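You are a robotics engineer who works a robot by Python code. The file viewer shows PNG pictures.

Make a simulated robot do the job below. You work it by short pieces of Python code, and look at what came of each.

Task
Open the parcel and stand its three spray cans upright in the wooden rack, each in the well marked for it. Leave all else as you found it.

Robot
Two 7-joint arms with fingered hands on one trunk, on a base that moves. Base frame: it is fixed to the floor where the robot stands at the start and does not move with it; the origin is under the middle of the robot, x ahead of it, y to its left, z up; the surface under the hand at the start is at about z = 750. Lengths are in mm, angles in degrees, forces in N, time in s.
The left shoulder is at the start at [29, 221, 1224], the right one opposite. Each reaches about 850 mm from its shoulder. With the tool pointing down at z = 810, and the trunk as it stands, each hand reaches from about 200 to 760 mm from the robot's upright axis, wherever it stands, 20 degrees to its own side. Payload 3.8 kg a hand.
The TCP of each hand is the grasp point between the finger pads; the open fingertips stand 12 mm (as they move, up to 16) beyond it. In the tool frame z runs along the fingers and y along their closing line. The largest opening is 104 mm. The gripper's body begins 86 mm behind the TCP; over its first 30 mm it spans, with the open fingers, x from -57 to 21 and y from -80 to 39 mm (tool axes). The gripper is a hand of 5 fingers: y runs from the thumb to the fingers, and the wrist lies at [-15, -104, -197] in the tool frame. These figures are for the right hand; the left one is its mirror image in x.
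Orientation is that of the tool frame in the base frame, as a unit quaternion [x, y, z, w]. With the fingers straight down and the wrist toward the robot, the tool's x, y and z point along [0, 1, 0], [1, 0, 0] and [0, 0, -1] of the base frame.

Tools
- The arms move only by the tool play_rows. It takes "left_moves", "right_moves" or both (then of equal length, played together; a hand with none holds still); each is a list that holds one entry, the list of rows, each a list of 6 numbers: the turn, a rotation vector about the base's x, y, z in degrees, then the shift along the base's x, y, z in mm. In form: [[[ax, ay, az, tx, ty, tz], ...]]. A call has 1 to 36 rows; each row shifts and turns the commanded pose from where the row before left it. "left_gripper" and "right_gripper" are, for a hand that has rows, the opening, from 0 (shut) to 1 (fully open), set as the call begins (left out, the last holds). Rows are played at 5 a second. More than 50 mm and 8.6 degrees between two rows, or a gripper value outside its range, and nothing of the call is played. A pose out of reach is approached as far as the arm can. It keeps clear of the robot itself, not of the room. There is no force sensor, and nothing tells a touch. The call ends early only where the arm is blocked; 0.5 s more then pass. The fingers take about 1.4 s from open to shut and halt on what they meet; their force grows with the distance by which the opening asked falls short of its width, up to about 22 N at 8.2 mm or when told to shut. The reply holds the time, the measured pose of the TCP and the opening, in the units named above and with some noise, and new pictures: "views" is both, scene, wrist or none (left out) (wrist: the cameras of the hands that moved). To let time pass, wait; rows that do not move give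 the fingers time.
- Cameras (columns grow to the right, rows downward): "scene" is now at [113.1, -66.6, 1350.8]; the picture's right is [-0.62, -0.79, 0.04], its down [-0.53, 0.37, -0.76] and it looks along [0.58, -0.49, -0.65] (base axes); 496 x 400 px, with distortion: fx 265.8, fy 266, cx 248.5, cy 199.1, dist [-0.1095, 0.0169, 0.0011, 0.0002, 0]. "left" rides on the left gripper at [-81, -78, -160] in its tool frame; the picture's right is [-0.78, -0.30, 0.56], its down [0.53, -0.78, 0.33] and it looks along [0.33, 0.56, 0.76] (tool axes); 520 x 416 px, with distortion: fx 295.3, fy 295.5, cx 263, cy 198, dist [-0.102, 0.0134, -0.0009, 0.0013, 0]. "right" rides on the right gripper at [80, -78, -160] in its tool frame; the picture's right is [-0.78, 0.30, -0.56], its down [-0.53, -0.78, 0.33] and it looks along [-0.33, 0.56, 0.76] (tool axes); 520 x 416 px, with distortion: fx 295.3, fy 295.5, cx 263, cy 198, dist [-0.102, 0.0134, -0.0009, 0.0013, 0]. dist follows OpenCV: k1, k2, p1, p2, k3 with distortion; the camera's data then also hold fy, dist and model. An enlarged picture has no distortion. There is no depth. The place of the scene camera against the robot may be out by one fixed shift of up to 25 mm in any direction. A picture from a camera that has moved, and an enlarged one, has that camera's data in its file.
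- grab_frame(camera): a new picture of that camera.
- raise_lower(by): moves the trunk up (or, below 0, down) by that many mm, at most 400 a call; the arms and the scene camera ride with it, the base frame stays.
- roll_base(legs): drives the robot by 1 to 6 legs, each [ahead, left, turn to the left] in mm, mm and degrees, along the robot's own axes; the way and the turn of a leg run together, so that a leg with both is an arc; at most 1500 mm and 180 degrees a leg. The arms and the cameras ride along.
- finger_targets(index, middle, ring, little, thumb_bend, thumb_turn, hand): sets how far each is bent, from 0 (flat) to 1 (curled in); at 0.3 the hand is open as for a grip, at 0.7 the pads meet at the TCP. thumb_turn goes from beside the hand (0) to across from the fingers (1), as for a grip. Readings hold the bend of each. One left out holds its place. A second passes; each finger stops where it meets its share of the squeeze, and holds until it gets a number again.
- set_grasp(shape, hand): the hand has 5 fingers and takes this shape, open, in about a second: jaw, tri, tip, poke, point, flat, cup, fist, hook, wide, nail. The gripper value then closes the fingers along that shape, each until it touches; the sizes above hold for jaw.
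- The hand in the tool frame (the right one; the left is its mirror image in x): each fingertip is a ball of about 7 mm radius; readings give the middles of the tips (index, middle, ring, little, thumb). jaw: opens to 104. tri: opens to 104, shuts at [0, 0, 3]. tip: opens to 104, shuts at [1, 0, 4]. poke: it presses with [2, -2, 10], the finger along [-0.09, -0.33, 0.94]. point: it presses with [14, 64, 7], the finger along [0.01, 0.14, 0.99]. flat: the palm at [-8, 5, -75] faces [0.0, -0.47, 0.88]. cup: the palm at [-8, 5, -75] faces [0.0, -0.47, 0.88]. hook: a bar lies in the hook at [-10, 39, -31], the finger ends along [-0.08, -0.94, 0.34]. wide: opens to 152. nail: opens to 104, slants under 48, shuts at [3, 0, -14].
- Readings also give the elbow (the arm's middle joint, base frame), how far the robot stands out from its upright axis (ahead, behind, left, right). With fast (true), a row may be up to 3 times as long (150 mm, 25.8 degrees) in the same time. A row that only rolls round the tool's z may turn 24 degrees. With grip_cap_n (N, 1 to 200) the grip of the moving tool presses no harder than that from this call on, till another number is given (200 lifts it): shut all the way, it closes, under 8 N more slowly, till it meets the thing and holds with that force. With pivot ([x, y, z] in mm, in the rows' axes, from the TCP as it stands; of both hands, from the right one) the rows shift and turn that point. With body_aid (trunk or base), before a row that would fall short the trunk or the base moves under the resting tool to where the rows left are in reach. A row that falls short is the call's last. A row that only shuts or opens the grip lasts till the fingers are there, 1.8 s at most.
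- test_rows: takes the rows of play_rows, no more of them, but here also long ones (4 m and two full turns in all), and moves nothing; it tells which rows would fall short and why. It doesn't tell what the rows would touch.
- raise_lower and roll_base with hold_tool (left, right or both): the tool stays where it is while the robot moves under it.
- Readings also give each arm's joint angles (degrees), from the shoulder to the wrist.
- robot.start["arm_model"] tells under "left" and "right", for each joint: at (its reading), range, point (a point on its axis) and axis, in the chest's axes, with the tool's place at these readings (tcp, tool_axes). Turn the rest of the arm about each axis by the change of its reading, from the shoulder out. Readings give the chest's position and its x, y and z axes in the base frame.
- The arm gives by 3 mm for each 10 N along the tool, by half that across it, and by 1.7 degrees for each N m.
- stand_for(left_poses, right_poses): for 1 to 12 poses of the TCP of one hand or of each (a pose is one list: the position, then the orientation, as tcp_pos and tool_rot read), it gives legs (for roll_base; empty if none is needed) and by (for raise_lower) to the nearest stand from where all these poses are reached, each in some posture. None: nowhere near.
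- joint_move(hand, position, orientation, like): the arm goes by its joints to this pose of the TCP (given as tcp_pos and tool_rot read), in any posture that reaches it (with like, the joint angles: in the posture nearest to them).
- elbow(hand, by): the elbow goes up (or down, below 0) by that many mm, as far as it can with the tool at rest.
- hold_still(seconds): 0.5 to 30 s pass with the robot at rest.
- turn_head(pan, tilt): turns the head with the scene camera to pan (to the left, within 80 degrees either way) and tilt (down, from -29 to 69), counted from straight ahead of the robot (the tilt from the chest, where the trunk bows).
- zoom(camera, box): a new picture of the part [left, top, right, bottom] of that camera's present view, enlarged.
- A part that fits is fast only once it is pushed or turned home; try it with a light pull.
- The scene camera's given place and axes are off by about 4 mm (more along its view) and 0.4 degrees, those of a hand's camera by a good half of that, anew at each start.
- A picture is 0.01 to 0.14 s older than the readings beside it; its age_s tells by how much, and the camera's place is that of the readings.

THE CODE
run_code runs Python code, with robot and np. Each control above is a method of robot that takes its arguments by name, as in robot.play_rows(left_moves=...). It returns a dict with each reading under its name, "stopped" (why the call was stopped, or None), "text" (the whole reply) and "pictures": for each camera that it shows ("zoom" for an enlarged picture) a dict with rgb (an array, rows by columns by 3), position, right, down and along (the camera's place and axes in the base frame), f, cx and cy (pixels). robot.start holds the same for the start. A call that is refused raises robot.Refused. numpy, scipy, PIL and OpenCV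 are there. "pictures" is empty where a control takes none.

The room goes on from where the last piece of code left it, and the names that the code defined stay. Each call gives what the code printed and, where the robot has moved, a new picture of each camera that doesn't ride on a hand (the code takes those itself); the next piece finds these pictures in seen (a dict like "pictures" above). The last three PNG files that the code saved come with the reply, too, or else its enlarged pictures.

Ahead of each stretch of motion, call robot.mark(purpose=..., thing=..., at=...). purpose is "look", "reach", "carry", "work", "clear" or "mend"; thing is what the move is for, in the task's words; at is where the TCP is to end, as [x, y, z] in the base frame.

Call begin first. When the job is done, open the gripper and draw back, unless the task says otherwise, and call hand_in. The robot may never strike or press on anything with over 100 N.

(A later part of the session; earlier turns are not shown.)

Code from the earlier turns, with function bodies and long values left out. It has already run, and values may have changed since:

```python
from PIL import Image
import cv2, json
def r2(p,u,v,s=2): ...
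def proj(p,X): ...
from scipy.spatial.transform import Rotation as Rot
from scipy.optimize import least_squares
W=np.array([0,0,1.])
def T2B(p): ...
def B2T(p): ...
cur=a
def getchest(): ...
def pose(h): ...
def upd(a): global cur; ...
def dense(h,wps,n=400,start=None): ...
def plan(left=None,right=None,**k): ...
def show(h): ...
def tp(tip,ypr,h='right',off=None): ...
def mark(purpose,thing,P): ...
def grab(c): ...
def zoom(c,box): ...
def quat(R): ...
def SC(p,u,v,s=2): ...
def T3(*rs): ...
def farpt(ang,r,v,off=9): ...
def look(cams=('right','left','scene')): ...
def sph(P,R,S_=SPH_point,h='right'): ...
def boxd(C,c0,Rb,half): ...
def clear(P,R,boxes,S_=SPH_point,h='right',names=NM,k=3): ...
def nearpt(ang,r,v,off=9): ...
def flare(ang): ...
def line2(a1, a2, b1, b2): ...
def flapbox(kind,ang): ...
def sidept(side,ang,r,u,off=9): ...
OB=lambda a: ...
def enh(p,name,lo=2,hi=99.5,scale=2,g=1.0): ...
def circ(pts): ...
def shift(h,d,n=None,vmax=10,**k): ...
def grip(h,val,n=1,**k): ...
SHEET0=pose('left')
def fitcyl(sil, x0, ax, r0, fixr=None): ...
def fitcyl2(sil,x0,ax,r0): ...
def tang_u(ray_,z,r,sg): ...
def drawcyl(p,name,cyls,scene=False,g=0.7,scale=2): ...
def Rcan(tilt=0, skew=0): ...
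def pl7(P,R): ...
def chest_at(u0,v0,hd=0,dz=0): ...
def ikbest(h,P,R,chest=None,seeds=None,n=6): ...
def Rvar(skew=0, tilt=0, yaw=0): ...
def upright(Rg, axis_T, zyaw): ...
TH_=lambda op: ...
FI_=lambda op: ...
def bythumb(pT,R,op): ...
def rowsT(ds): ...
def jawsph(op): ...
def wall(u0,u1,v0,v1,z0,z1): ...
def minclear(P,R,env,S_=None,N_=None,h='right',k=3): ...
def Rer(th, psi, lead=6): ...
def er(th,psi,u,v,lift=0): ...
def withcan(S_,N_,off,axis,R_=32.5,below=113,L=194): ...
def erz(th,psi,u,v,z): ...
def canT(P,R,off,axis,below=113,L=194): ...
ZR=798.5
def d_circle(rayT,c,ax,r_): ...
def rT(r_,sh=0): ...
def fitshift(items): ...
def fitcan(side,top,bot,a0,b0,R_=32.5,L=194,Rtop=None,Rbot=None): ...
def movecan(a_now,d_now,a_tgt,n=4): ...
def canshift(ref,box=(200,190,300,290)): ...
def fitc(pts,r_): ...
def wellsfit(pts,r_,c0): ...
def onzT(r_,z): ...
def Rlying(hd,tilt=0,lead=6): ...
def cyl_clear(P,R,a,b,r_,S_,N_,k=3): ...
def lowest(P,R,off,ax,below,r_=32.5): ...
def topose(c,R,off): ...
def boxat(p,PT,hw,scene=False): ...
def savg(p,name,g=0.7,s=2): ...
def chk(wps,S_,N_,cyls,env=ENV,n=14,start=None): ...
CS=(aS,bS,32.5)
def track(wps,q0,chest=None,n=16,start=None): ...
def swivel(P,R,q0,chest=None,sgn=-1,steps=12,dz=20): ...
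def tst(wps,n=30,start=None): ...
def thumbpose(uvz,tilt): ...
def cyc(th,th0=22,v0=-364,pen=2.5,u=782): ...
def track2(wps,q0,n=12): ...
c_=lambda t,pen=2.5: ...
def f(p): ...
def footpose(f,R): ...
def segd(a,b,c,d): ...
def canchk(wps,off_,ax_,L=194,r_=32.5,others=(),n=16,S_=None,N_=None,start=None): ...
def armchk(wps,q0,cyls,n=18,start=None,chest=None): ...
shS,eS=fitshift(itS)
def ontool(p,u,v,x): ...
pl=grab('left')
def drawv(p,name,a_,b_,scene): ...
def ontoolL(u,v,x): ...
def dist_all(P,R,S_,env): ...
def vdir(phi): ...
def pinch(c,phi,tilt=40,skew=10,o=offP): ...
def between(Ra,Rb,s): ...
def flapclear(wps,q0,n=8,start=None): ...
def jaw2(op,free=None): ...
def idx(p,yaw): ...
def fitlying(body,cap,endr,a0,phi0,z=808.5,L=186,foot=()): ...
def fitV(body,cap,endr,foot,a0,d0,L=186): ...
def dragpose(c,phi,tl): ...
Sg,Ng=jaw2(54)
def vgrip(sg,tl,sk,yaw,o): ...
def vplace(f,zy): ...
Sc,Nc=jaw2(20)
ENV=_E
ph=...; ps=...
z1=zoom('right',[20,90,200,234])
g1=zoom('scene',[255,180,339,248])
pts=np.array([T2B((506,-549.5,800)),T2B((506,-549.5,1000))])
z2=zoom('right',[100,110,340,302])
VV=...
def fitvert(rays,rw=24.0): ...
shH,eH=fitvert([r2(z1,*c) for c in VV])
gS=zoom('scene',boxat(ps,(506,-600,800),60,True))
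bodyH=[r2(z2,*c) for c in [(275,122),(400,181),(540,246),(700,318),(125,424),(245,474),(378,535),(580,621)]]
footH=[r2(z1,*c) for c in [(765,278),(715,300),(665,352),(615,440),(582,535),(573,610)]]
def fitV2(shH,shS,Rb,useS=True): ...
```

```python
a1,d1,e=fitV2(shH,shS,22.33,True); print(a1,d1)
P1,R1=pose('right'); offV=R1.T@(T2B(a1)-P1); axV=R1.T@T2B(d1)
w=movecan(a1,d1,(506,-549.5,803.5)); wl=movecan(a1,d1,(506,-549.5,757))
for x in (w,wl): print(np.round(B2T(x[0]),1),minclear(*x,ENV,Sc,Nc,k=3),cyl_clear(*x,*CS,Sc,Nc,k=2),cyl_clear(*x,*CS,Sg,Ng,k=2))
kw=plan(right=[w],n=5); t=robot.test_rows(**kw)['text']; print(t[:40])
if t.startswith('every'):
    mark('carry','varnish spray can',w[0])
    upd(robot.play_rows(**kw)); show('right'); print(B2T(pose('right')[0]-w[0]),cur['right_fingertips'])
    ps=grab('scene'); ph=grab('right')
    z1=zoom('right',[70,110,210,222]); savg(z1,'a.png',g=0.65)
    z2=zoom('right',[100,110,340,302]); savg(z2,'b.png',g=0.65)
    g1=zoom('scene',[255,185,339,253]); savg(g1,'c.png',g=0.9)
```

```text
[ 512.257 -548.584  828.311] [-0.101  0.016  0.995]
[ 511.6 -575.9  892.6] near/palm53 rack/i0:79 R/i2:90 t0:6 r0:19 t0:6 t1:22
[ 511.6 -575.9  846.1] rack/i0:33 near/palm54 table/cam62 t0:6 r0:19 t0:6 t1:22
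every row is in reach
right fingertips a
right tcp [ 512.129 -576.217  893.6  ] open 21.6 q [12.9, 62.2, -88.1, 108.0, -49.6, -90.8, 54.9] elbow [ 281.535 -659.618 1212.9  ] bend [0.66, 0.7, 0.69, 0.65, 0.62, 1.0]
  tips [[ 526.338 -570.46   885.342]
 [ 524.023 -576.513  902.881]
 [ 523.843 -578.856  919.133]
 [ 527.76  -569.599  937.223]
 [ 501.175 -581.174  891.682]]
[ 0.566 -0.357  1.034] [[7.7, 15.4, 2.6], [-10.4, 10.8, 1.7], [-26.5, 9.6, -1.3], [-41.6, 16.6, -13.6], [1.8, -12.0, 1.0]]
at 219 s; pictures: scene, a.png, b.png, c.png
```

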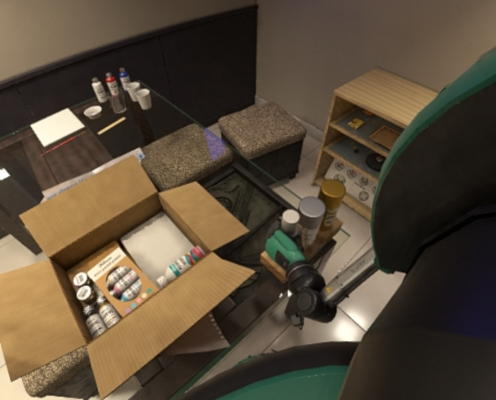

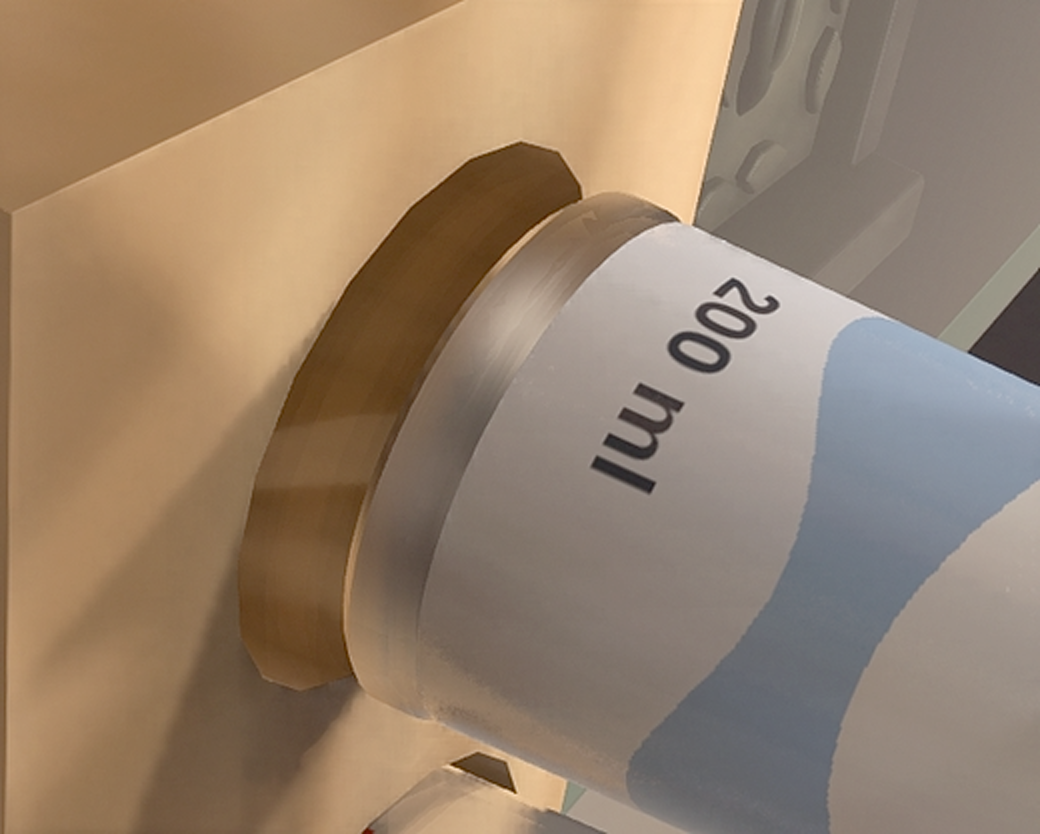

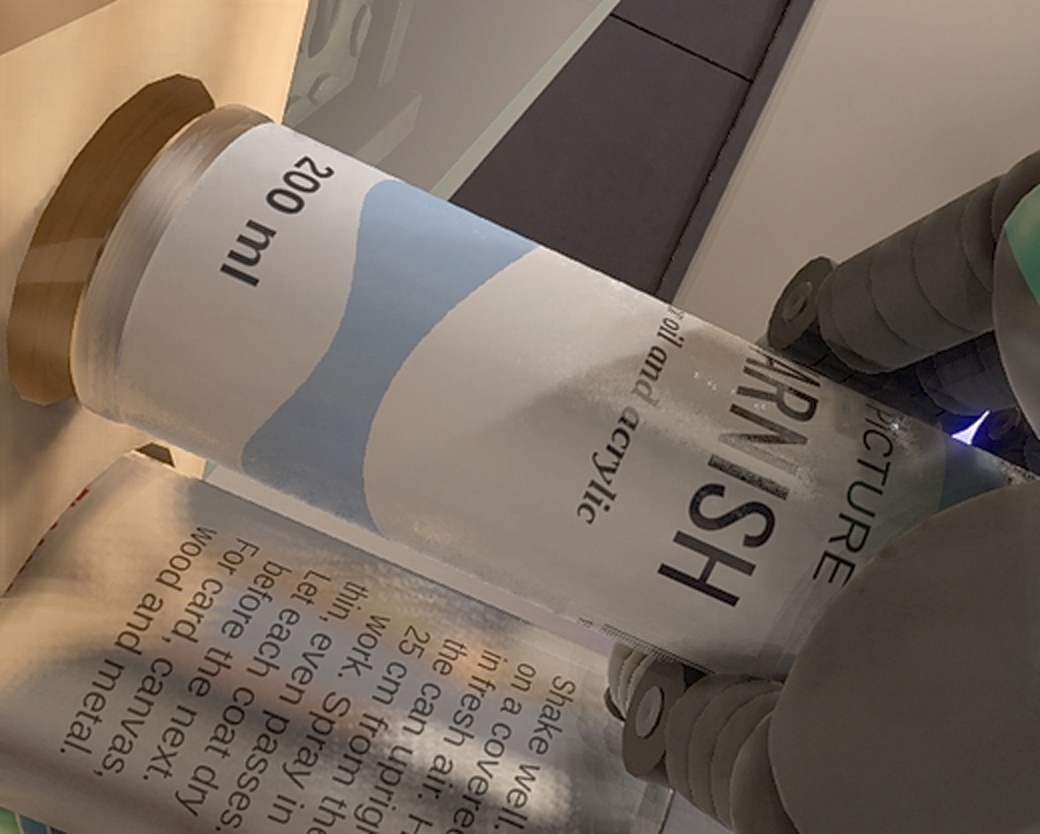

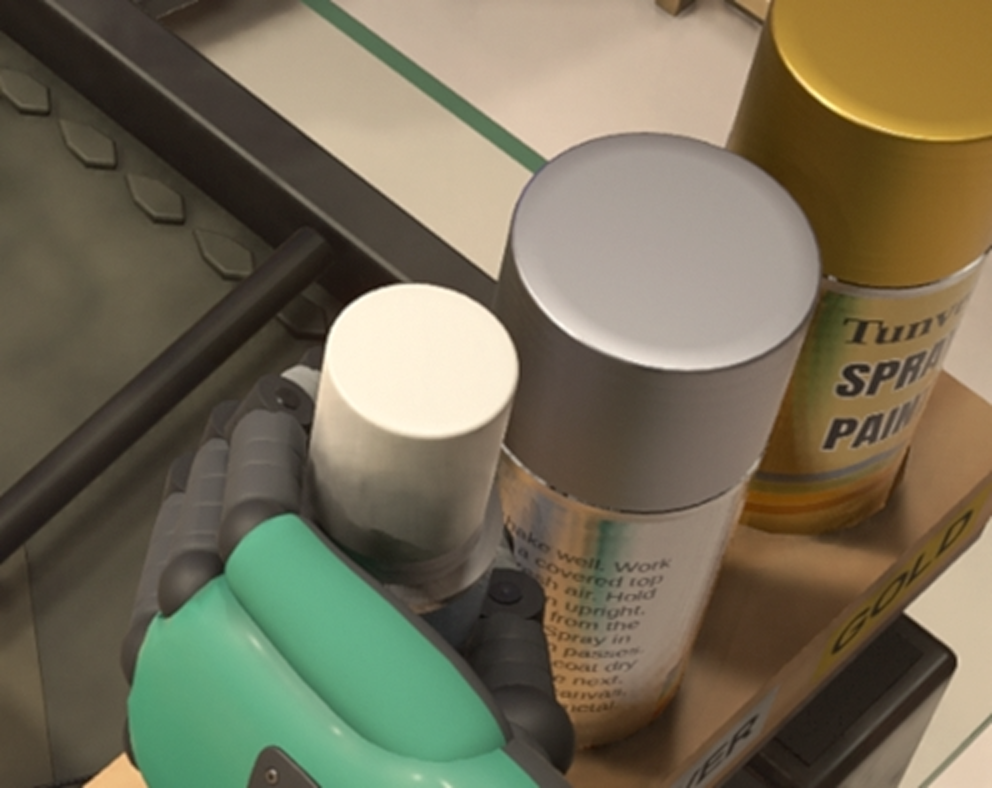

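```python
VV=[(580,187),(558,152),(521,142),(472,160),(413,205),(348,283),(292,380),(255,487),(239,580),(243,645),(263,681),(301,690),(345,678)]
shH,eH=fitvert([r2(z1,*c) for c in VV]); print(shH,eH)
bodyH=[r2(z2,*c) for c in [(277,123),(400,181),(540,247),(700,320),(127,425),(247,474),(380,535),(580,621)]]
footH=[r2(z1,*c) for c in [(612,191),(545,218),(480,285),(410,400),(360,530),(344,620)]]
topPx=[(322,352),(352,303),(415,283),(470,298),(508,338),(518,380)]
def fitV3(shH,shS,Rb,useS=True):
    body=[rT(r_,shH) for r_ in bodyH]; foot=[rT(r_,shH) for r_ in footH]; topS=[rT(SC(g1,*c),shS) for c in topPx]
    def geo(p): d=np.array([p[3]/100,p[4]/100,1]); return p[:3],d/np.linalg.norm(d)
    def f(p):
        a_,d_=geo(p); out=[]
        for o,e in body:
            n=np.cross(d_,e); n/=np.linalg.norm(n); out.append((abs((o-a_)@n)-Rb)/0.15)
        out+=[d_circle(r_,a_+d_*0.7,d_,Rb-0.2)/0.4 for r_ in foot]
        if useS: out+=[d_circle(r_,a_+d_*185,d_,17.0)/1.5 for r_ in topS]
        return np.array(out)
    s=least_squares(f,[506,-549,804,0.1,0.1]); a_,d_=geo(s.x); return a_,d_,np.round(s.fun,1)
for Rb in (22.3,22.5):
    for uS in (False,True):
        a_,d_,e=fitV3(shH,shS,Rb,uS); print(Rb,uS,a_,d_,e)
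P1,R1=pose('right'); print('model',B2T(P1+R1@offV),B2T(R1@axV))
a1,d1,e=fitV3(shH,shS,22.38,True)
dl=np.array([506,-549.5])-a1[:2]; print('offset',dl,a1[2])
if np.linalg.norm(dl)<2.5:
    Pb,Rb_=pose('right'); mark('carry','varnish spray can',Pb+np.array([0,0,757-a1[2]]))
    h=a1[2]-ZR+3.5
    upd(robot.play_rows(right_moves=rowsT([(dl[0]*.7,dl[1]*.7,-h*0.2),(dl[0]*.3,dl[1]*.3,-h*0.2),(0,0,-h*0.2),(0,0,-h*0.15),(0,0,-h*0.15),(0,0,-h*0.1)])))
    show('right'); print(h,B2T(pose('right')[0]-Pb),cur['right_fingertips'])
    z3=zoom('right',[70,110,210,222]); savg(z3,'a.png',g=0.65)
    z4=zoom('right',[100,110,340,302]); savg(z4,'b.png',g=0.65)
```

```text
[-0.37  -1.763 -1.119] [-0.04  0.04  0.01 -0.07  0.03  0.08  0.1  -0.12 -0.16  0.    0.16 -0.08
 -0.  ]
22.3 False [ 506.653 -549.04   803.997] [ 0.014 -0.015  1.   ] [ 0.3 -0.2 -0.8  0.6  0.8 -1.7  0.8  0.   0.4  0.1  0.2 -0.  -0.2 -0. ]
22.3 True [ 507.386 -549.593  804.149] [-0.009  0.003  1.   ] [ 0.8 -0.1 -1.1 -0.2  1.6 -1.4  0.5 -1.2  0.8  0.3  0.  -0.4 -0.4  0.2
  0.6 -0.6 -0.4 -0.   0.5  1.5]
22.5 False [ 507.846 -549.997  803.46 ] [ 0.014 -0.015  1.   ] [ 0.3 -0.2 -0.8  0.6  0.9 -1.7  0.8  0.   0.4  0.1  0.2 -0.  -0.2 -0. ]
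22.5 True [ 508.737 -550.671  803.645] [-0.014  0.007  1.   ] [ 0.9 -0.1 -1.2 -0.4  1.8 -1.4  0.4 -1.5  0.9  0.3 -0.  -0.5 -0.5  0.2
  0.5 -0.7 -0.5 -0.1  0.5  1.7]
model [ 506.786 -549.887  804.512] [-0.002  0.     1.   ]
offset [-1.928  0.525] 803.9484507787718
right tcp [ 509.948 -574.226  885.8  ] open 21.5 q [12.5, 61.1, -88.2, 106.2, -50.0, -90.6, 55.8] elbow [ 278.175 -656.981 1205.4  ] bend [0.66, 0.7, 0.69, 0.65, 0.62, 1.0]
  tips [[ 523.253 -568.304  879.314]
 [ 521.832 -574.549  895.093]
 [ 521.633 -576.934  911.339]
 [ 525.531 -567.724  929.458]
 [ 498.89  -578.115  884.923]]
8.948450778771758 [-2.181  1.991 -7.8  ] [[6.2, 14.6, 1.6], [-10.4, 10.8, 1.7], [-26.5, 9.6, -1.3], [-41.6, 16.6, -13.6], [1.1, -11.7, -0.3]]
at 220 s; pictures: scene, a.png, b.png
```

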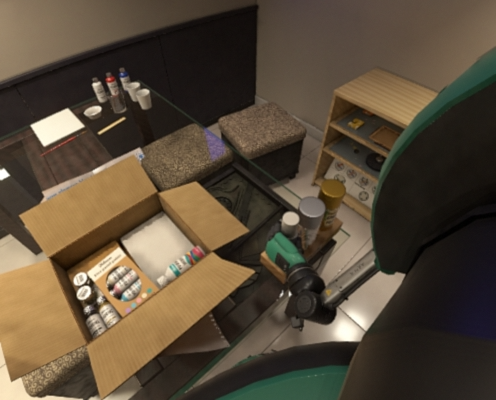

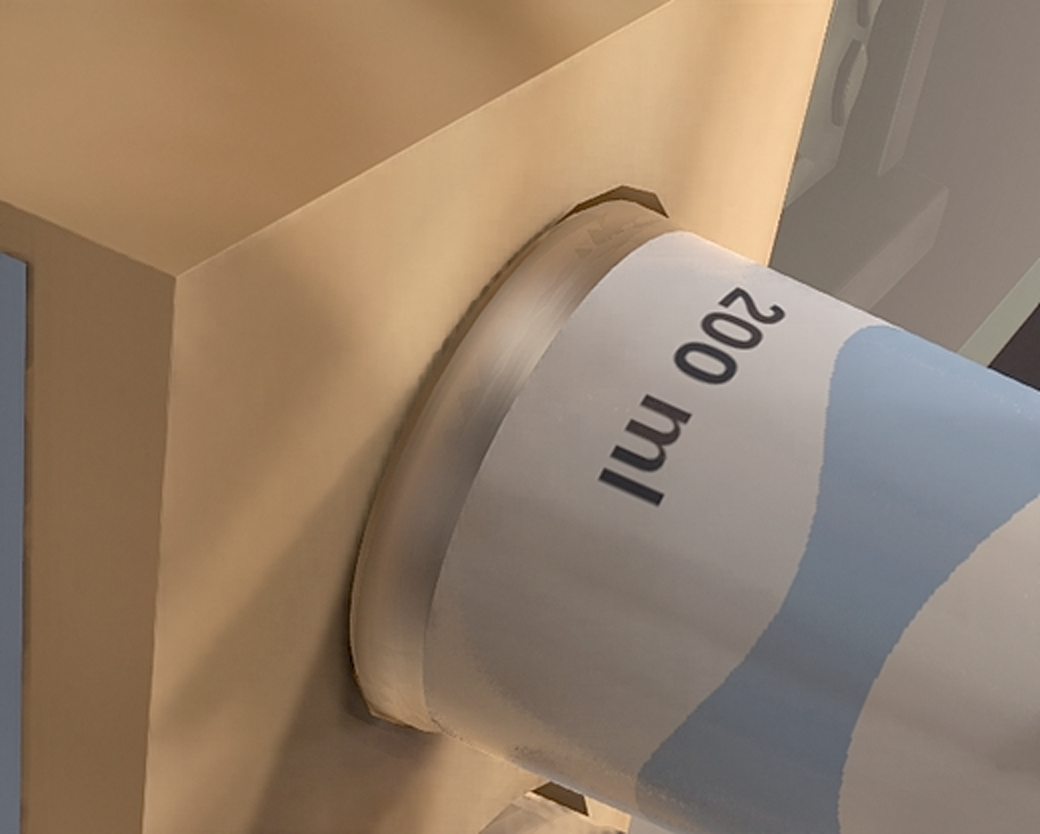

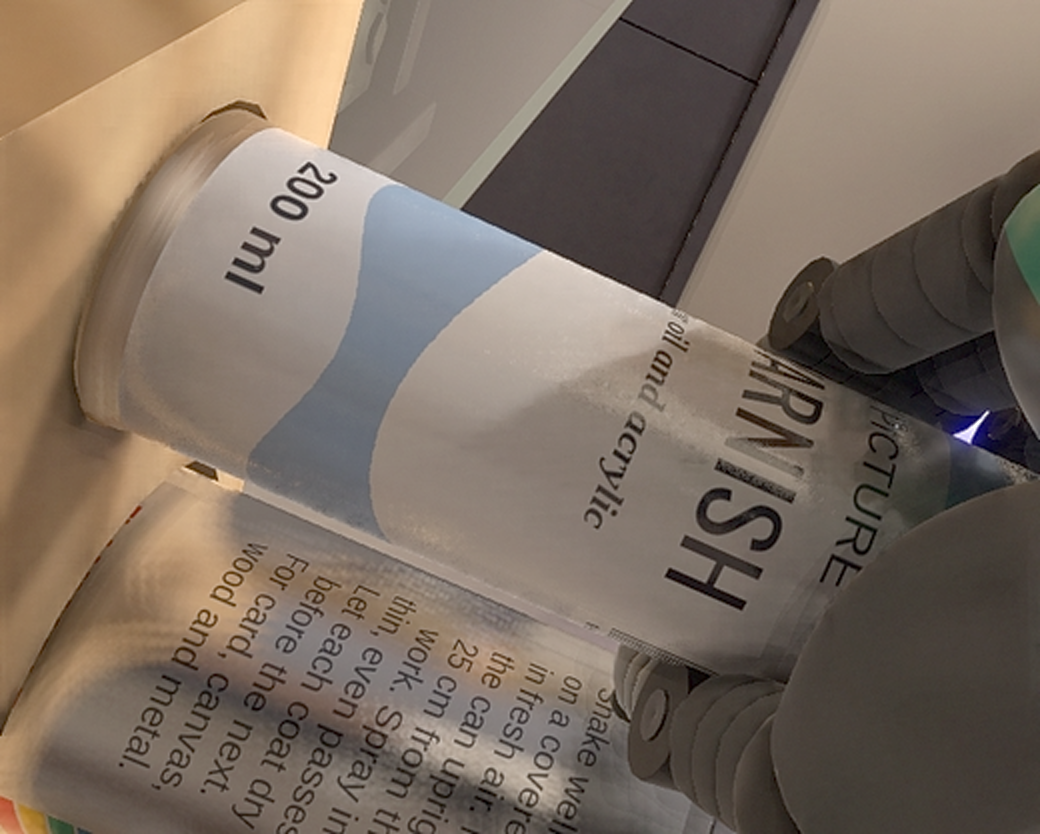

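```python
z5=zoom('right',[100,130,187,200]); savg(z5,'a.png',g=0.7)
z6=zoom('right',[90,165,177,235]); savg(z6,'b.png',g=0.7)
P2,R2=pose('right')
# well vertices (20-gon) from the previous picture, carried to this one by the rack corner and the visible vertices
Vx=np.array([np.r_[onzT(rT(r2(z1,*c),shH),ZR),ZR] for c in VV]); Kc=np.r_[onzT(rT(r2(z1,12,212),shH),ZR),ZR]
obs=[(Kc,(176,276)),(Vx[1],(657,194)),(Vx[2],(623,185)),(Vx[10],(372,714))]
def f(q):
    return np.r_[np.concatenate([(proj(z3,T2B(X-q)[None])[0]+.5)*2-.5-np.array(c) for X,c in obs]),(q-shH)*1.0]
s=least_squares(f,shH); shH2=s.x; print(shH2,np.round(s.fun,1))
im=cv2.resize((255*(z3['rgb']/255.)**0.7).astype(np.uint8),None,fx=2,fy=2,interpolation=cv2.INTER_CUBIC)
for X in Vx:
    c=(proj(z3,T2B(X-shH2)[None])[0]+.5)*2-.5; cv2.circle(im,(int(round(c[0])),int(round(c[1]))),2,(0,255,0),-1)
Image.fromarray(im).save('c.png')
```

```text
[ 0.534  0.285 -0.912] [ 0.9 -0.4 -2.1 -1.3 -0.2 -0.2  1.   1.9  0.9  2.   0.2]
at 220 s; pictures: a.png, b.png, c.png
```

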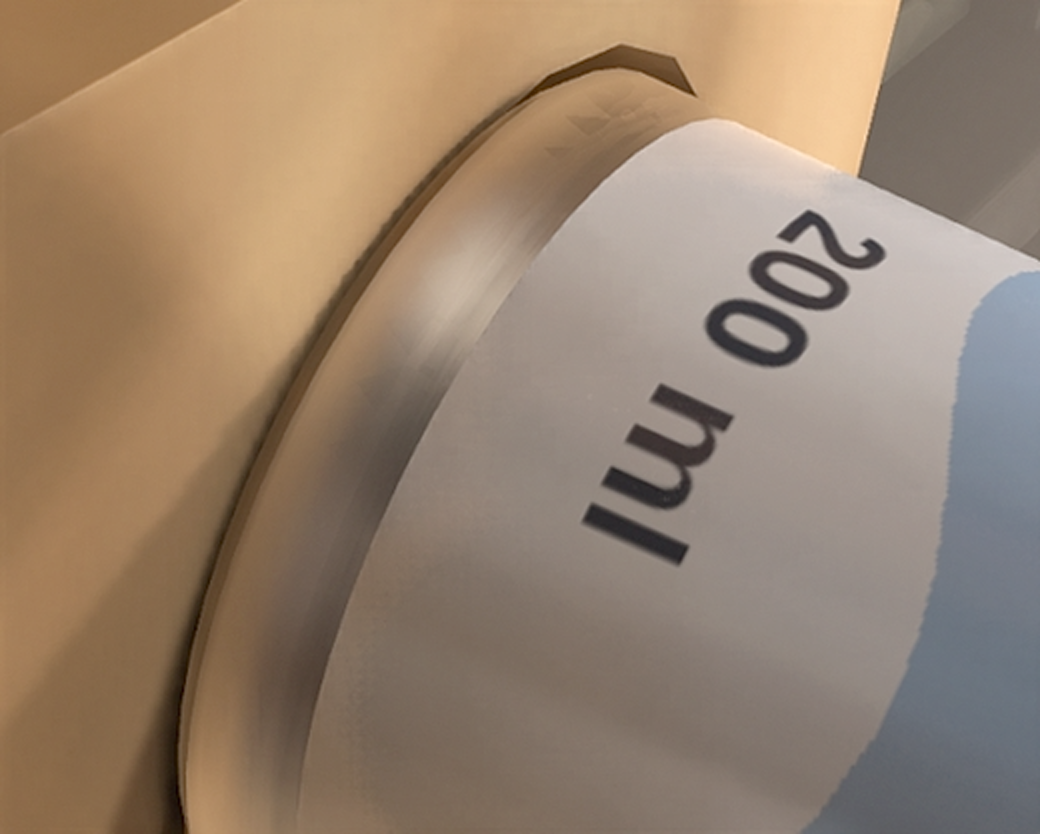

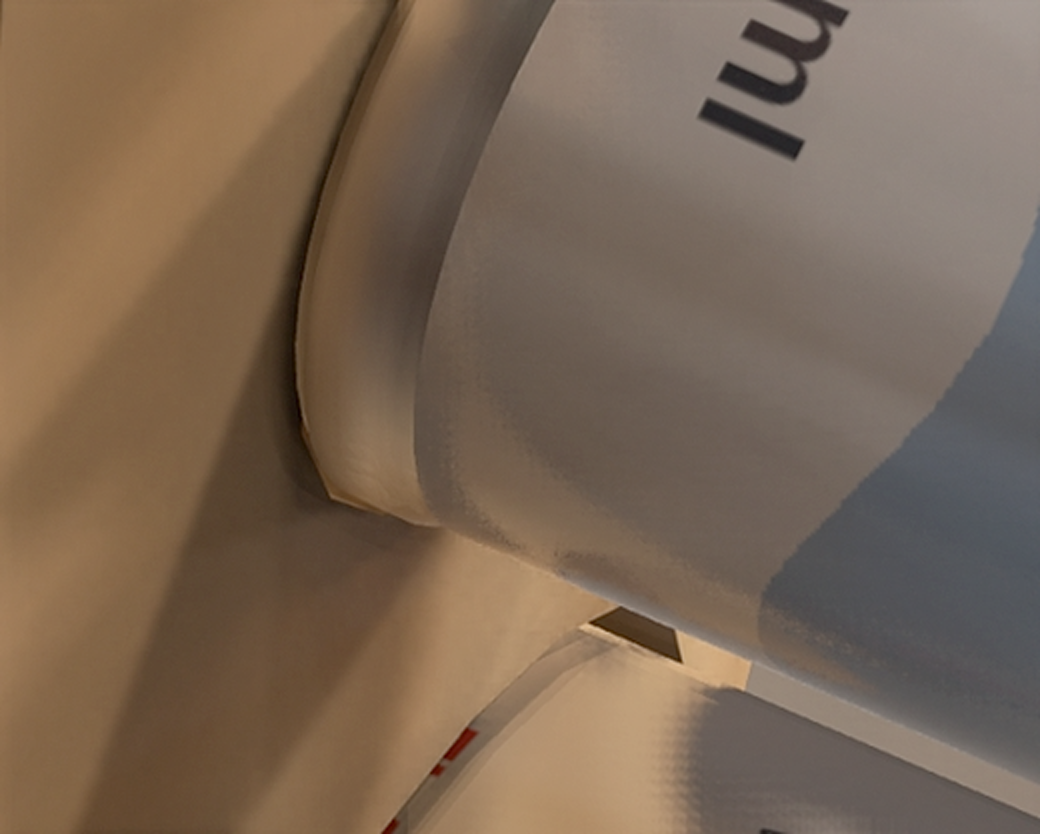

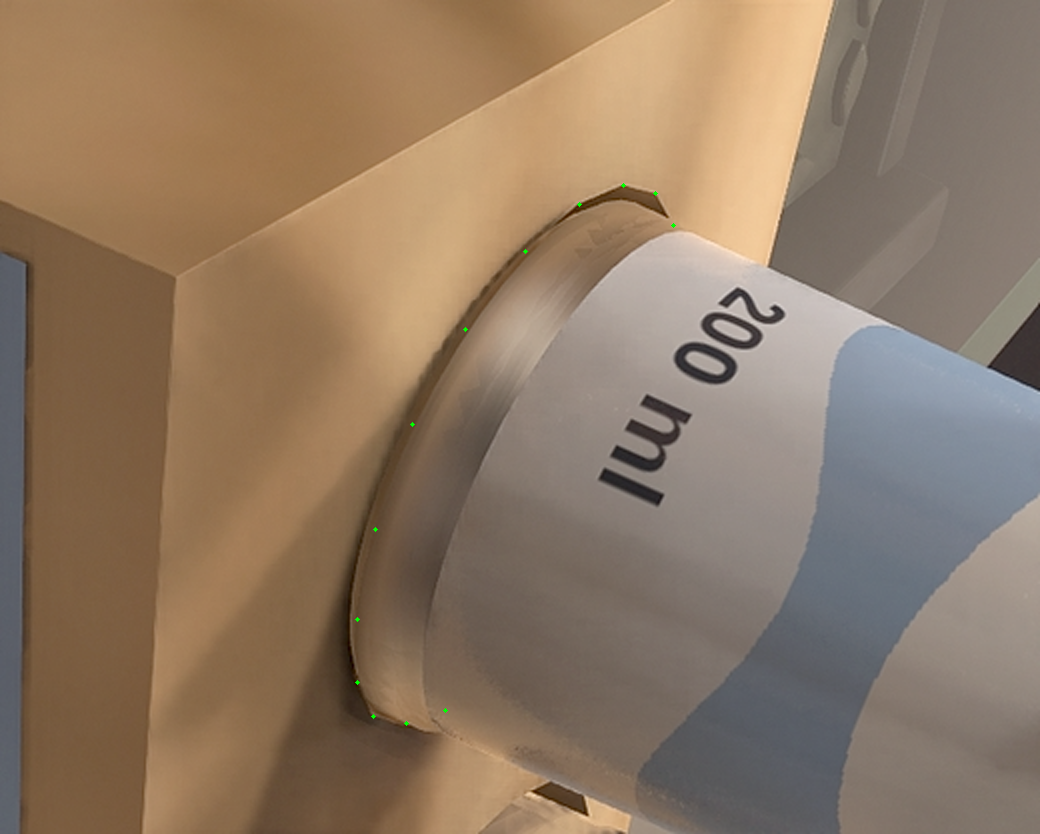

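```python
E=np.array([onzT(rT(r2(z3,*c),shH2),ZR+0.15) for c in [(560,220),(500,273),(450,342),(405,422),(372,500),(353,580),(350,640),(357,682)]])
s=least_squares(lambda c:np.linalg.norm(E-c,axis=1)-22.3,[505,-548]); print('edge fit',s.x,np.round(s.fun,2))
cam=B2T(z3['position'])+shH2; vd=np.array([506,-549.5])-cam[:2]; vd/=np.linalg.norm(vd); lat=np.array([-vd[1],vd[0]])
side=[rT(r2(z3,*c),shH2) for c in [(690,233),(445,735)]]
lo=[]
for o,e in side:
    n=np.array([-e[1],e[0]]); n/=np.linalg.norm(n); lo.append((o[:2]-np.array([506,-549.5]))@n)
print('view',vd,'side rays from well centre',lo)
o_=s.x-np.array([506,-549.5]); print('depth',o_@vd,'lateral',o_@lat)
dl=-(o_@vd)*vd-np.mean(lo)*lat; print(dl)
if np.linalg.norm(dl)<4.5:
    Pb,Rb_=pose('right'); mark('mend','varnish spray can',Pb+T2B((dl[0],dl[1],-5)))
    upd(robot.play_rows(right_moves=rowsT([(0,0,2.2),(dl[0]*.5,dl[1]*.5,1.3),(dl[0]*.5,dl[1]*.5,0),(0,0,-1),(0,0,-2),(0,0,-2),(0,0,-1.5)])))
    show('right'); print(B2T(pose('right')[0]-Pb),cur['right_fingertips'])
    z3=zoom('right',[70,110,210,222]); savg(z3,'a.png',g=0.65)
```

```text
edge fit [ 503.081 -547.665] [-0.25  0.03 -0.03  0.11  0.27 -0.04 -0.24 -0.07]
view [ 0.779 -0.627] side rays from well centre [np.float64(22.14108355695443), np.float64(-23.142374189526816)]
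depth -3.4241135953608097 lateral -0.3988024515717297
[ 2.982 -1.755]
right tcp [ 513.248 -576.991  880.9  ] open 21.5 q [12.5, 60.5, -87.9, 104.9, -50.0, -90.0, 56.1] elbow [ 280.973 -655.895 1206.5  ] bend [0.66, 0.7, 0.69, 0.65, 0.62, 1.0]
  tips [[ 526.899 -570.928  873.017]
 [ 525.151 -577.326  890.168]
 [ 524.982 -579.697  906.416]
 [ 528.935 -570.479  924.519]
 [ 502.533 -581.475  879.295]]
[ 3.299 -2.765 -4.9  ] [[7.5, 15.0, 2.0], [-10.4, 10.8, 1.7], [-26.5, 9.6, -1.3], [-41.6, 16.6, -13.6], [1.6, -11.6, 0.6]]
at 222 s; pictures: scene, a.png
```

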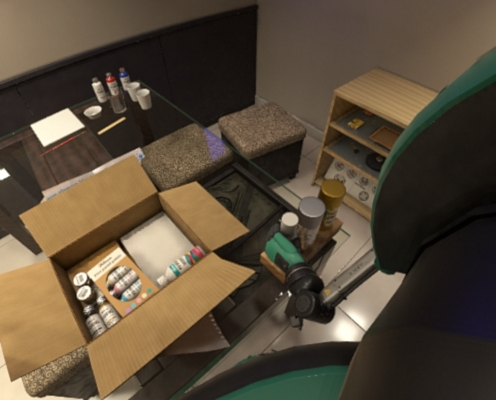

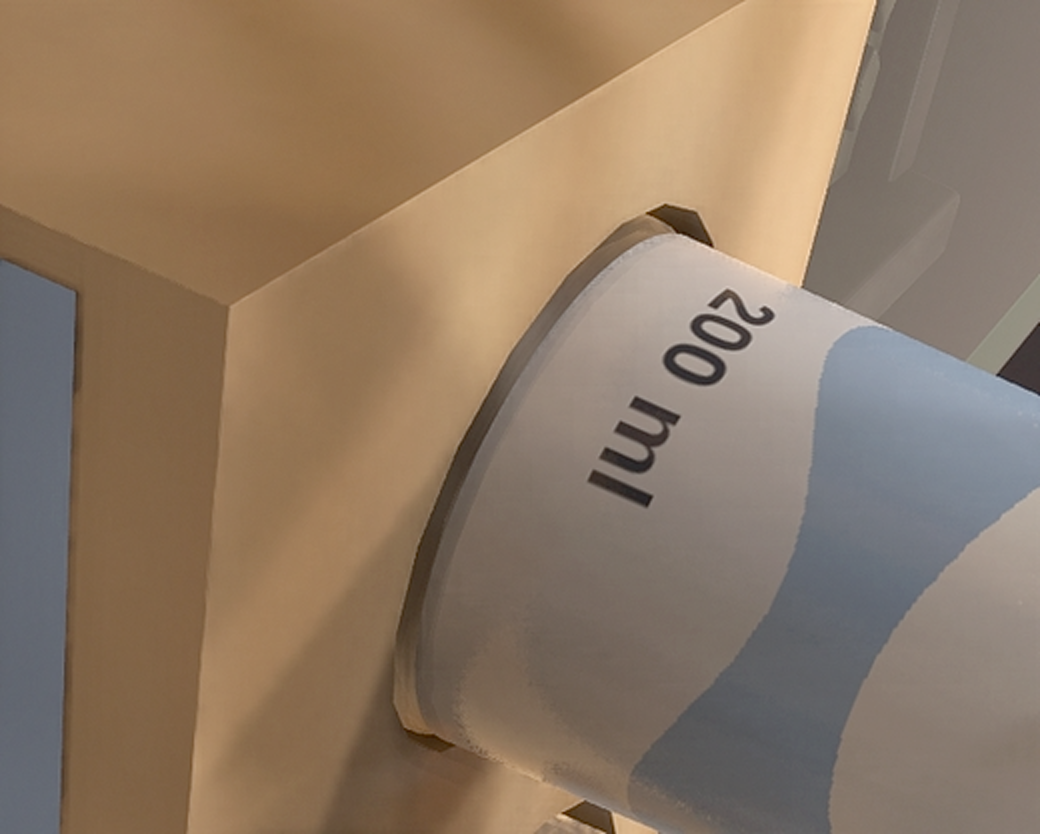

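```python
Pb,Rb_=pose('right'); mark('carry','varnish spray can',Pb+np.array([0,0,-36]))
upd(robot.play_rows(right_moves=rowsT([(-0.1,0.2,-3.5),(0,0.1,-5),(0,0,-6),(0,0,-6),(0,0,-6),(0,0,-4.5),(0,0,-3),(0,0,-2)])))
show('right'); print(B2T(pose('right')[0]-Pb),cur['right_fingertips'])
ps=grab('scene'); ph=grab('right'); savg(ph,'a.png'); g1=zoom('scene',boxat(ps,(506,-600,850),60,True)); savg(g1,'b.png',g=0.85)
Pn,Rn=pose('right'); aVw=np.array([506,-549.5,757.]); CV=(aVw,aVw+[0,0,186],22.5)
print('can axis in tool',Rn.T@(T2B((506,-549.5,B2T(Pn)[2]))-Pn),'tool axes',[B2T(Rn[:,k]) for k in range(3)])
for op in (54,60):
    So,No=jaw2(op)
    for dy,dz,up in [(0,0,0),(4,-6,0),(7,-20,2),(7,-40,6),(7,-65,14)]:
        P=Pn+Rn@np.array([0,dy,dz])+[0,0,up]; print(op,dy,dz,minclear(P,Rn,ENV,So,No,k=2),'| V',cyl_clear(P,Rn,*CV,So,No),'| S',cyl_clear(P,Rn,*CS,So,No,k=1))
```

```text
right tcp [ 511.719 -576.255  844.8  ] open 21.5 q [13.2, 55.5, -90.2, 96.5, -49.8, -88.7, 59.7] elbow [ 289.12  -636.195 1183.8  ] bend [0.66, 0.7, 0.69, 0.65, 0.62, 1.0]
  tips [[ 525.326 -570.166  836.862]
 [ 523.669 -576.604  854.007]
 [ 523.584 -579.013  870.25 ]
 [ 527.624 -569.833  888.353]
 [ 500.999 -580.742  843.239]]
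[ -1.529   0.736 -36.1  ] [[7.5, 15.0, 2.0], [-10.4, 10.8, 1.7], [-26.5, 9.6, -1.3], [-41.6, 16.6, -13.6], [1.6, -11.6, 0.6]]
can axis in tool [  8.374   4.896 -25.582] tool axes [array([-0.13 ,  0.285, -0.95 ]), array([ 0.925,  0.381, -0.013]), array([ 0.358, -0.88 , -0.313])]
54 0 0 rack/i0:31 near/palm55 | V i0:12 l0:12 r3:14 | S t0:6
54 4 -6 rack/i0:33 near/palm48 | V t1:9 i0:11 l0:12 | S t0:11
54 7 -20 near/palm34 rack/i0:40 | V t0:4 t1:6 i0:8 | S t0:24
54 7 -40 near/palm18 rack/i0:50 | V t0:3 m0:7 r0:8 | S t0:43
54 7 -65 near/palm0 rack/i0:66 | V t0:15 r0:15 m0:16 | S t0:67
60 0 0 rack/i0:31 near/palm55 | V edge14 i0:14 r3:14 | S t0:7
60 4 -6 rack/i0:33 near/palm48 | V t1:12 i0:14 t2:14 | S t0:12
60 7 -20 near/palm34 rack/i0:40 | V t0:7 t1:8 i0:11 | S t0:24
60 7 -40 near/palm18 rack/i0:50 | V t0:6 m0:10 r0:11 | S t0:43
60 7 -65 near/palm0 rack/i0:66 | V t0:18 r0:18 m0:19 | S t0:67
at 224 s; pictures: scene, a.png, b.png
```

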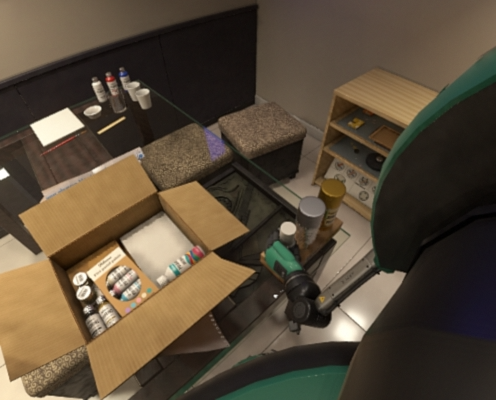

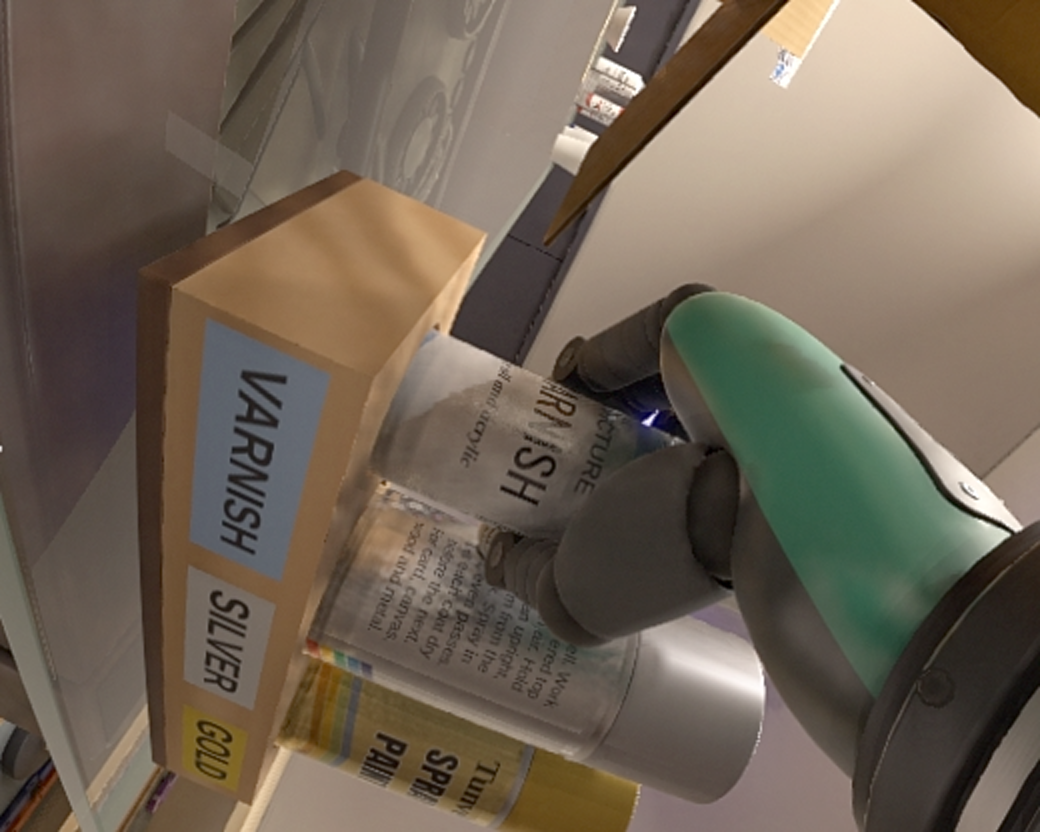

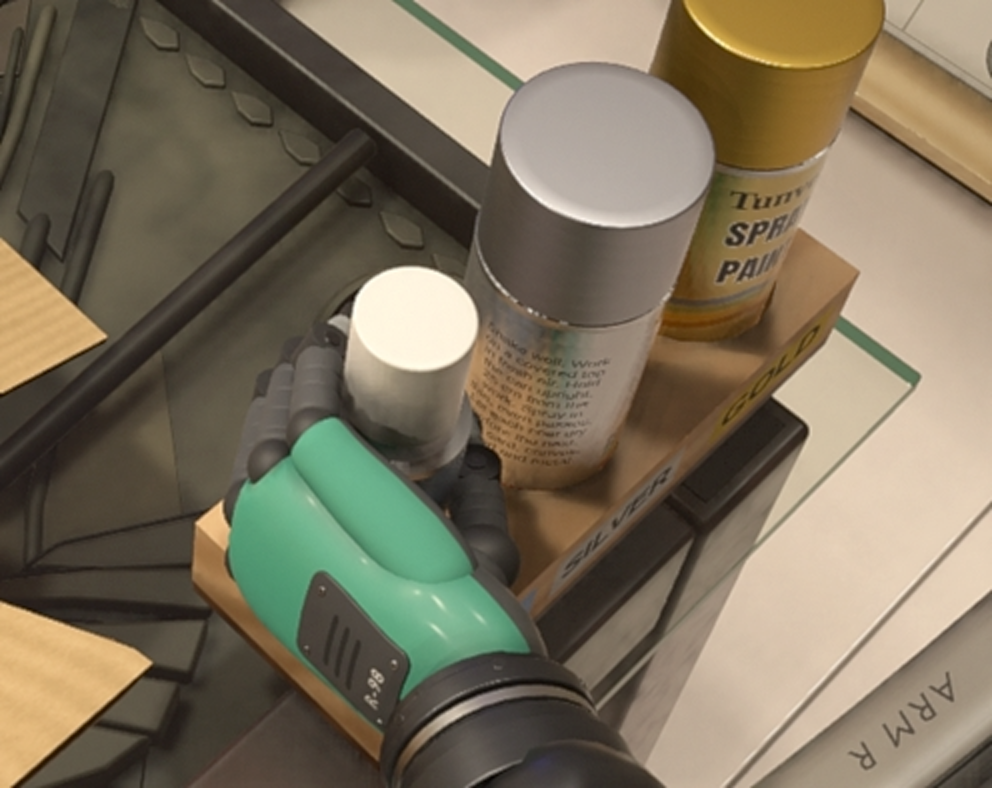

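```python
So,No=jaw2(62); cV=T2B((506,-549.5,B2T(Pn)[2]))
def outpose(yaw,back,side,up):
    Ry=Rot.from_euler('z',yaw,degrees=True).as_matrix(); R=Ry@Rn
    zf=R[:,2].copy(); zf[2]=0; zf/=np.linalg.norm(zf); yf=R[:,1].copy(); yf[2]=0; yf/=np.linalg.norm(yf)
    return (cV+Ry@(Pn-cV)-zf*back+yf*side+[0,0,up],R)
wO=[outpose(4,16,3,3),outpose(20,42,4,8),outpose(36,80,4,20),outpose(48,125,0,50)]
P,R=dense('right',wO,n=14)
for p,r in zip(P,R):
    r=r.as_matrix(); print(np.round(B2T(p)),minclear(p,r,ENV,So,No,k=2),'| V',cyl_clear(p,r,*CV,So,No,k=2),'| S',cyl_clear(p,r,*CS,So,No,k=1))
kw=plan(right=wO,vmax=22,wmax=6); print(len(kw['right_moves'][0]),robot.test_rows(**kw)['text'][:250])
armchk(wO,cur['right_joint angles'],[CS,CV],n=6)
show('left'); print(B2T(SHEET0[0]))
```

```text
[ 512. -576.  845.] rack/i0:31 near/palm55 | V edge14 r3:14 | S t0:7
[ 509. -561.  848.] rack/i0:34 near/palm44 | V i0:9 l0:10 | S t0:19
[ 507. -554.  849.] rack/i0:36 near/palm43 | V i0:8 l0:8 | S t0:24
[ 504. -549.  850.] rack/i0:37 near/palm43 | V i0:7 l0:8 | S t0:27
[ 501. -545.  851.] rack/i0:38 near/l4:42 | V m0:8 i0:8 | S t0:30
[ 497. -541.  852.] near/l4:38 rack/i0:39 | V m0:8 r0:8 | S t0:32
[ 492. -536.  854.] near/l4:35 rack/i0:40 | V r0:10 m0:10 | S t0:36
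[ 486. -532.  856.] near/l4:34 rack/i0:43 | V r0:13 m0:13 | S t0:41
[ 478. -528.  858.] near/l3:37 rack/i0:46 | V r0:17 m0:18 | S t0:47
[ 468. -524.  862.] near/l2:37 rack/i0:50 | V r0:23 m0:24 | S t0:53
[ 458. -522.  866.] near/l2:36 rack/i0:56 | V r0:30 m0:31 | S t0:59
[ 445. -520.  873.] near/r2:42 rack/i0:63 | V r0:39 m0:41 | S t0:67
[ 429. -520.  883.] near/r2:53 rack/i0:74 | V r0:51 m0:52 | S t0:76
[ 412. -521.  895.] near/r2:71 rack/i0:90 | V r0:65 m0:67 | S t0:87
10 every row is in reach
right fingertips at the last pose, as now bent (base frame): [[227.0, -616.0, 888.0], [228.0, -622.0, 904.0], [230.0, -624.0, 921.0], [229.0, -614.0, 939.0], [211.0, -638.0, 894.0]]
[ 512. -576.  845.] [ 13.  56. -90.  97. -50. -89.  60.] 0.0 elbow [ 287. -640. 1182.] wrist [ 347. -447.  922.] [191, 162]
[ 505. -550.  850.] [ 13.  58. -94.  99. -57. -86.  59.] 0.0 elbow [ 283. -646. 1189.] wrist [ 320. -450.  927.] [205, 182]
[ 496. -540.  852.] [ 13.  61. -98. 100. -66. -82.  61.] 0.0 elbow [ 279. -656. 1202.] wrist [ 298. -472.  930.] [213, 196]
[ 479. -528.  858.] [  13.   64. -101.  101.  -75.  -79.   63.] 0.0 elbow [ 273. -666. 1217.] wrist [ 272. -495.  935.] [225, 215]
[ 453. -521.  868.] [  13.   69. -105.  103.  -85.  -77.   66.] 0.0 elbow [ 266. -677. 1236.] wrist [ 243. -522.  946.] [242, 240]
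[ 412. -521.  895.] [  12.   76. -109.  106.  -98.  -76.   69.] 0.0 elbow [ 254. -692. 1269.] wrist [ 205. -557.  972.] [273, 279]
left tcp [ 692.298  130.127 1189.8  ] open 3.3 q [25.0, 56.1, -1.7, 100.4, 88.7, -86.4, -37.7] elbow [ 339.096  268.252 1232.1  ] bend [0.69, 0.69, 0.71, 0.46, 0.69, 1.0]
  tips [[ 692.95   118.69  1188.472]
 [ 705.789  130.888 1184.843]
 [ 715.649  142.44  1189.638]
 [ 750.046  122.552 1205.906]
 [ 687.426  134.335 1186.617]]
[ 741.436 -202.315  844.1  ]
at 224 s; pictures: scene
```

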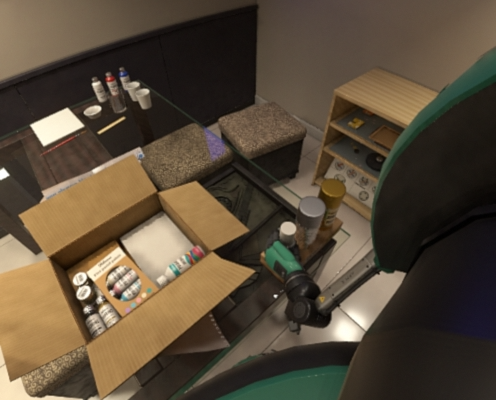

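```python
wO2=wO+[outpose(54,175,-10,75)]
kw=plan(right=wO2,vmax=24,wmax=6); t=robot.test_rows(**kw)['text']; print(t[:120],np.round(B2T(wO2[-1][0])))
if not t.startswith('every'): wO2=wO
mark('clear','varnish spray can',wO2[-1][0])
grip('right',0.6); print(cur['right_opening'],cur['right_fingertips'])
if cur['right_opening']>55:
    upd(robot.play_rows(**plan(right=wO2,vmax=24,wmax=6))); show('right')
    ps=grab('scene'); g1=zoom('scene',boxat(ps,(506,-620,860),62,True)); savg(g1,'a.png',g=0.85)
    ph=grab('right'); savg(ph,'b.png')
    mark('look','cover sheet of the parcel',pose('left')[0])
    upd(robot.turn_head(pan=10,tilt=52)); ps=grab('scene'); savg(ps,'c.png',g=0.85)
```

```text
every row is in reach
right fingertips at the last pose, as now bent (base frame): [[173.0, -605.0, 913.0], [174.0, -610 [ 359. -528.  920.]
62.5 [[6.2, 37.3, 2.8], [-10.6, 38.4, 3.7], [-27.0, 38.3, -0.5], [-42.6, 40.1, -12.3], [-0.2, -39.1, 3.4]]
right tcp [ 359.452 -529.027  921.8  ] open 62.9 q [6.5, 81.3, -111.1, 107.1, -108.5, -80.0, 70.7] elbow [ 243.538 -698.46  1294.   ] bend [0.46, 0.46, 0.46, 0.45, 0.45, 1.0]
  tips [[ 368.855 -492.982  914.734]
 [ 375.025 -493.198  930.424]
 [ 376.099 -493.214  946.906]
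 [ 370.313 -490.024  965.787]
 [ 353.544 -567.824  921.258]]
at 230 s; pictures: scene, a.png, b.png, c.png
```

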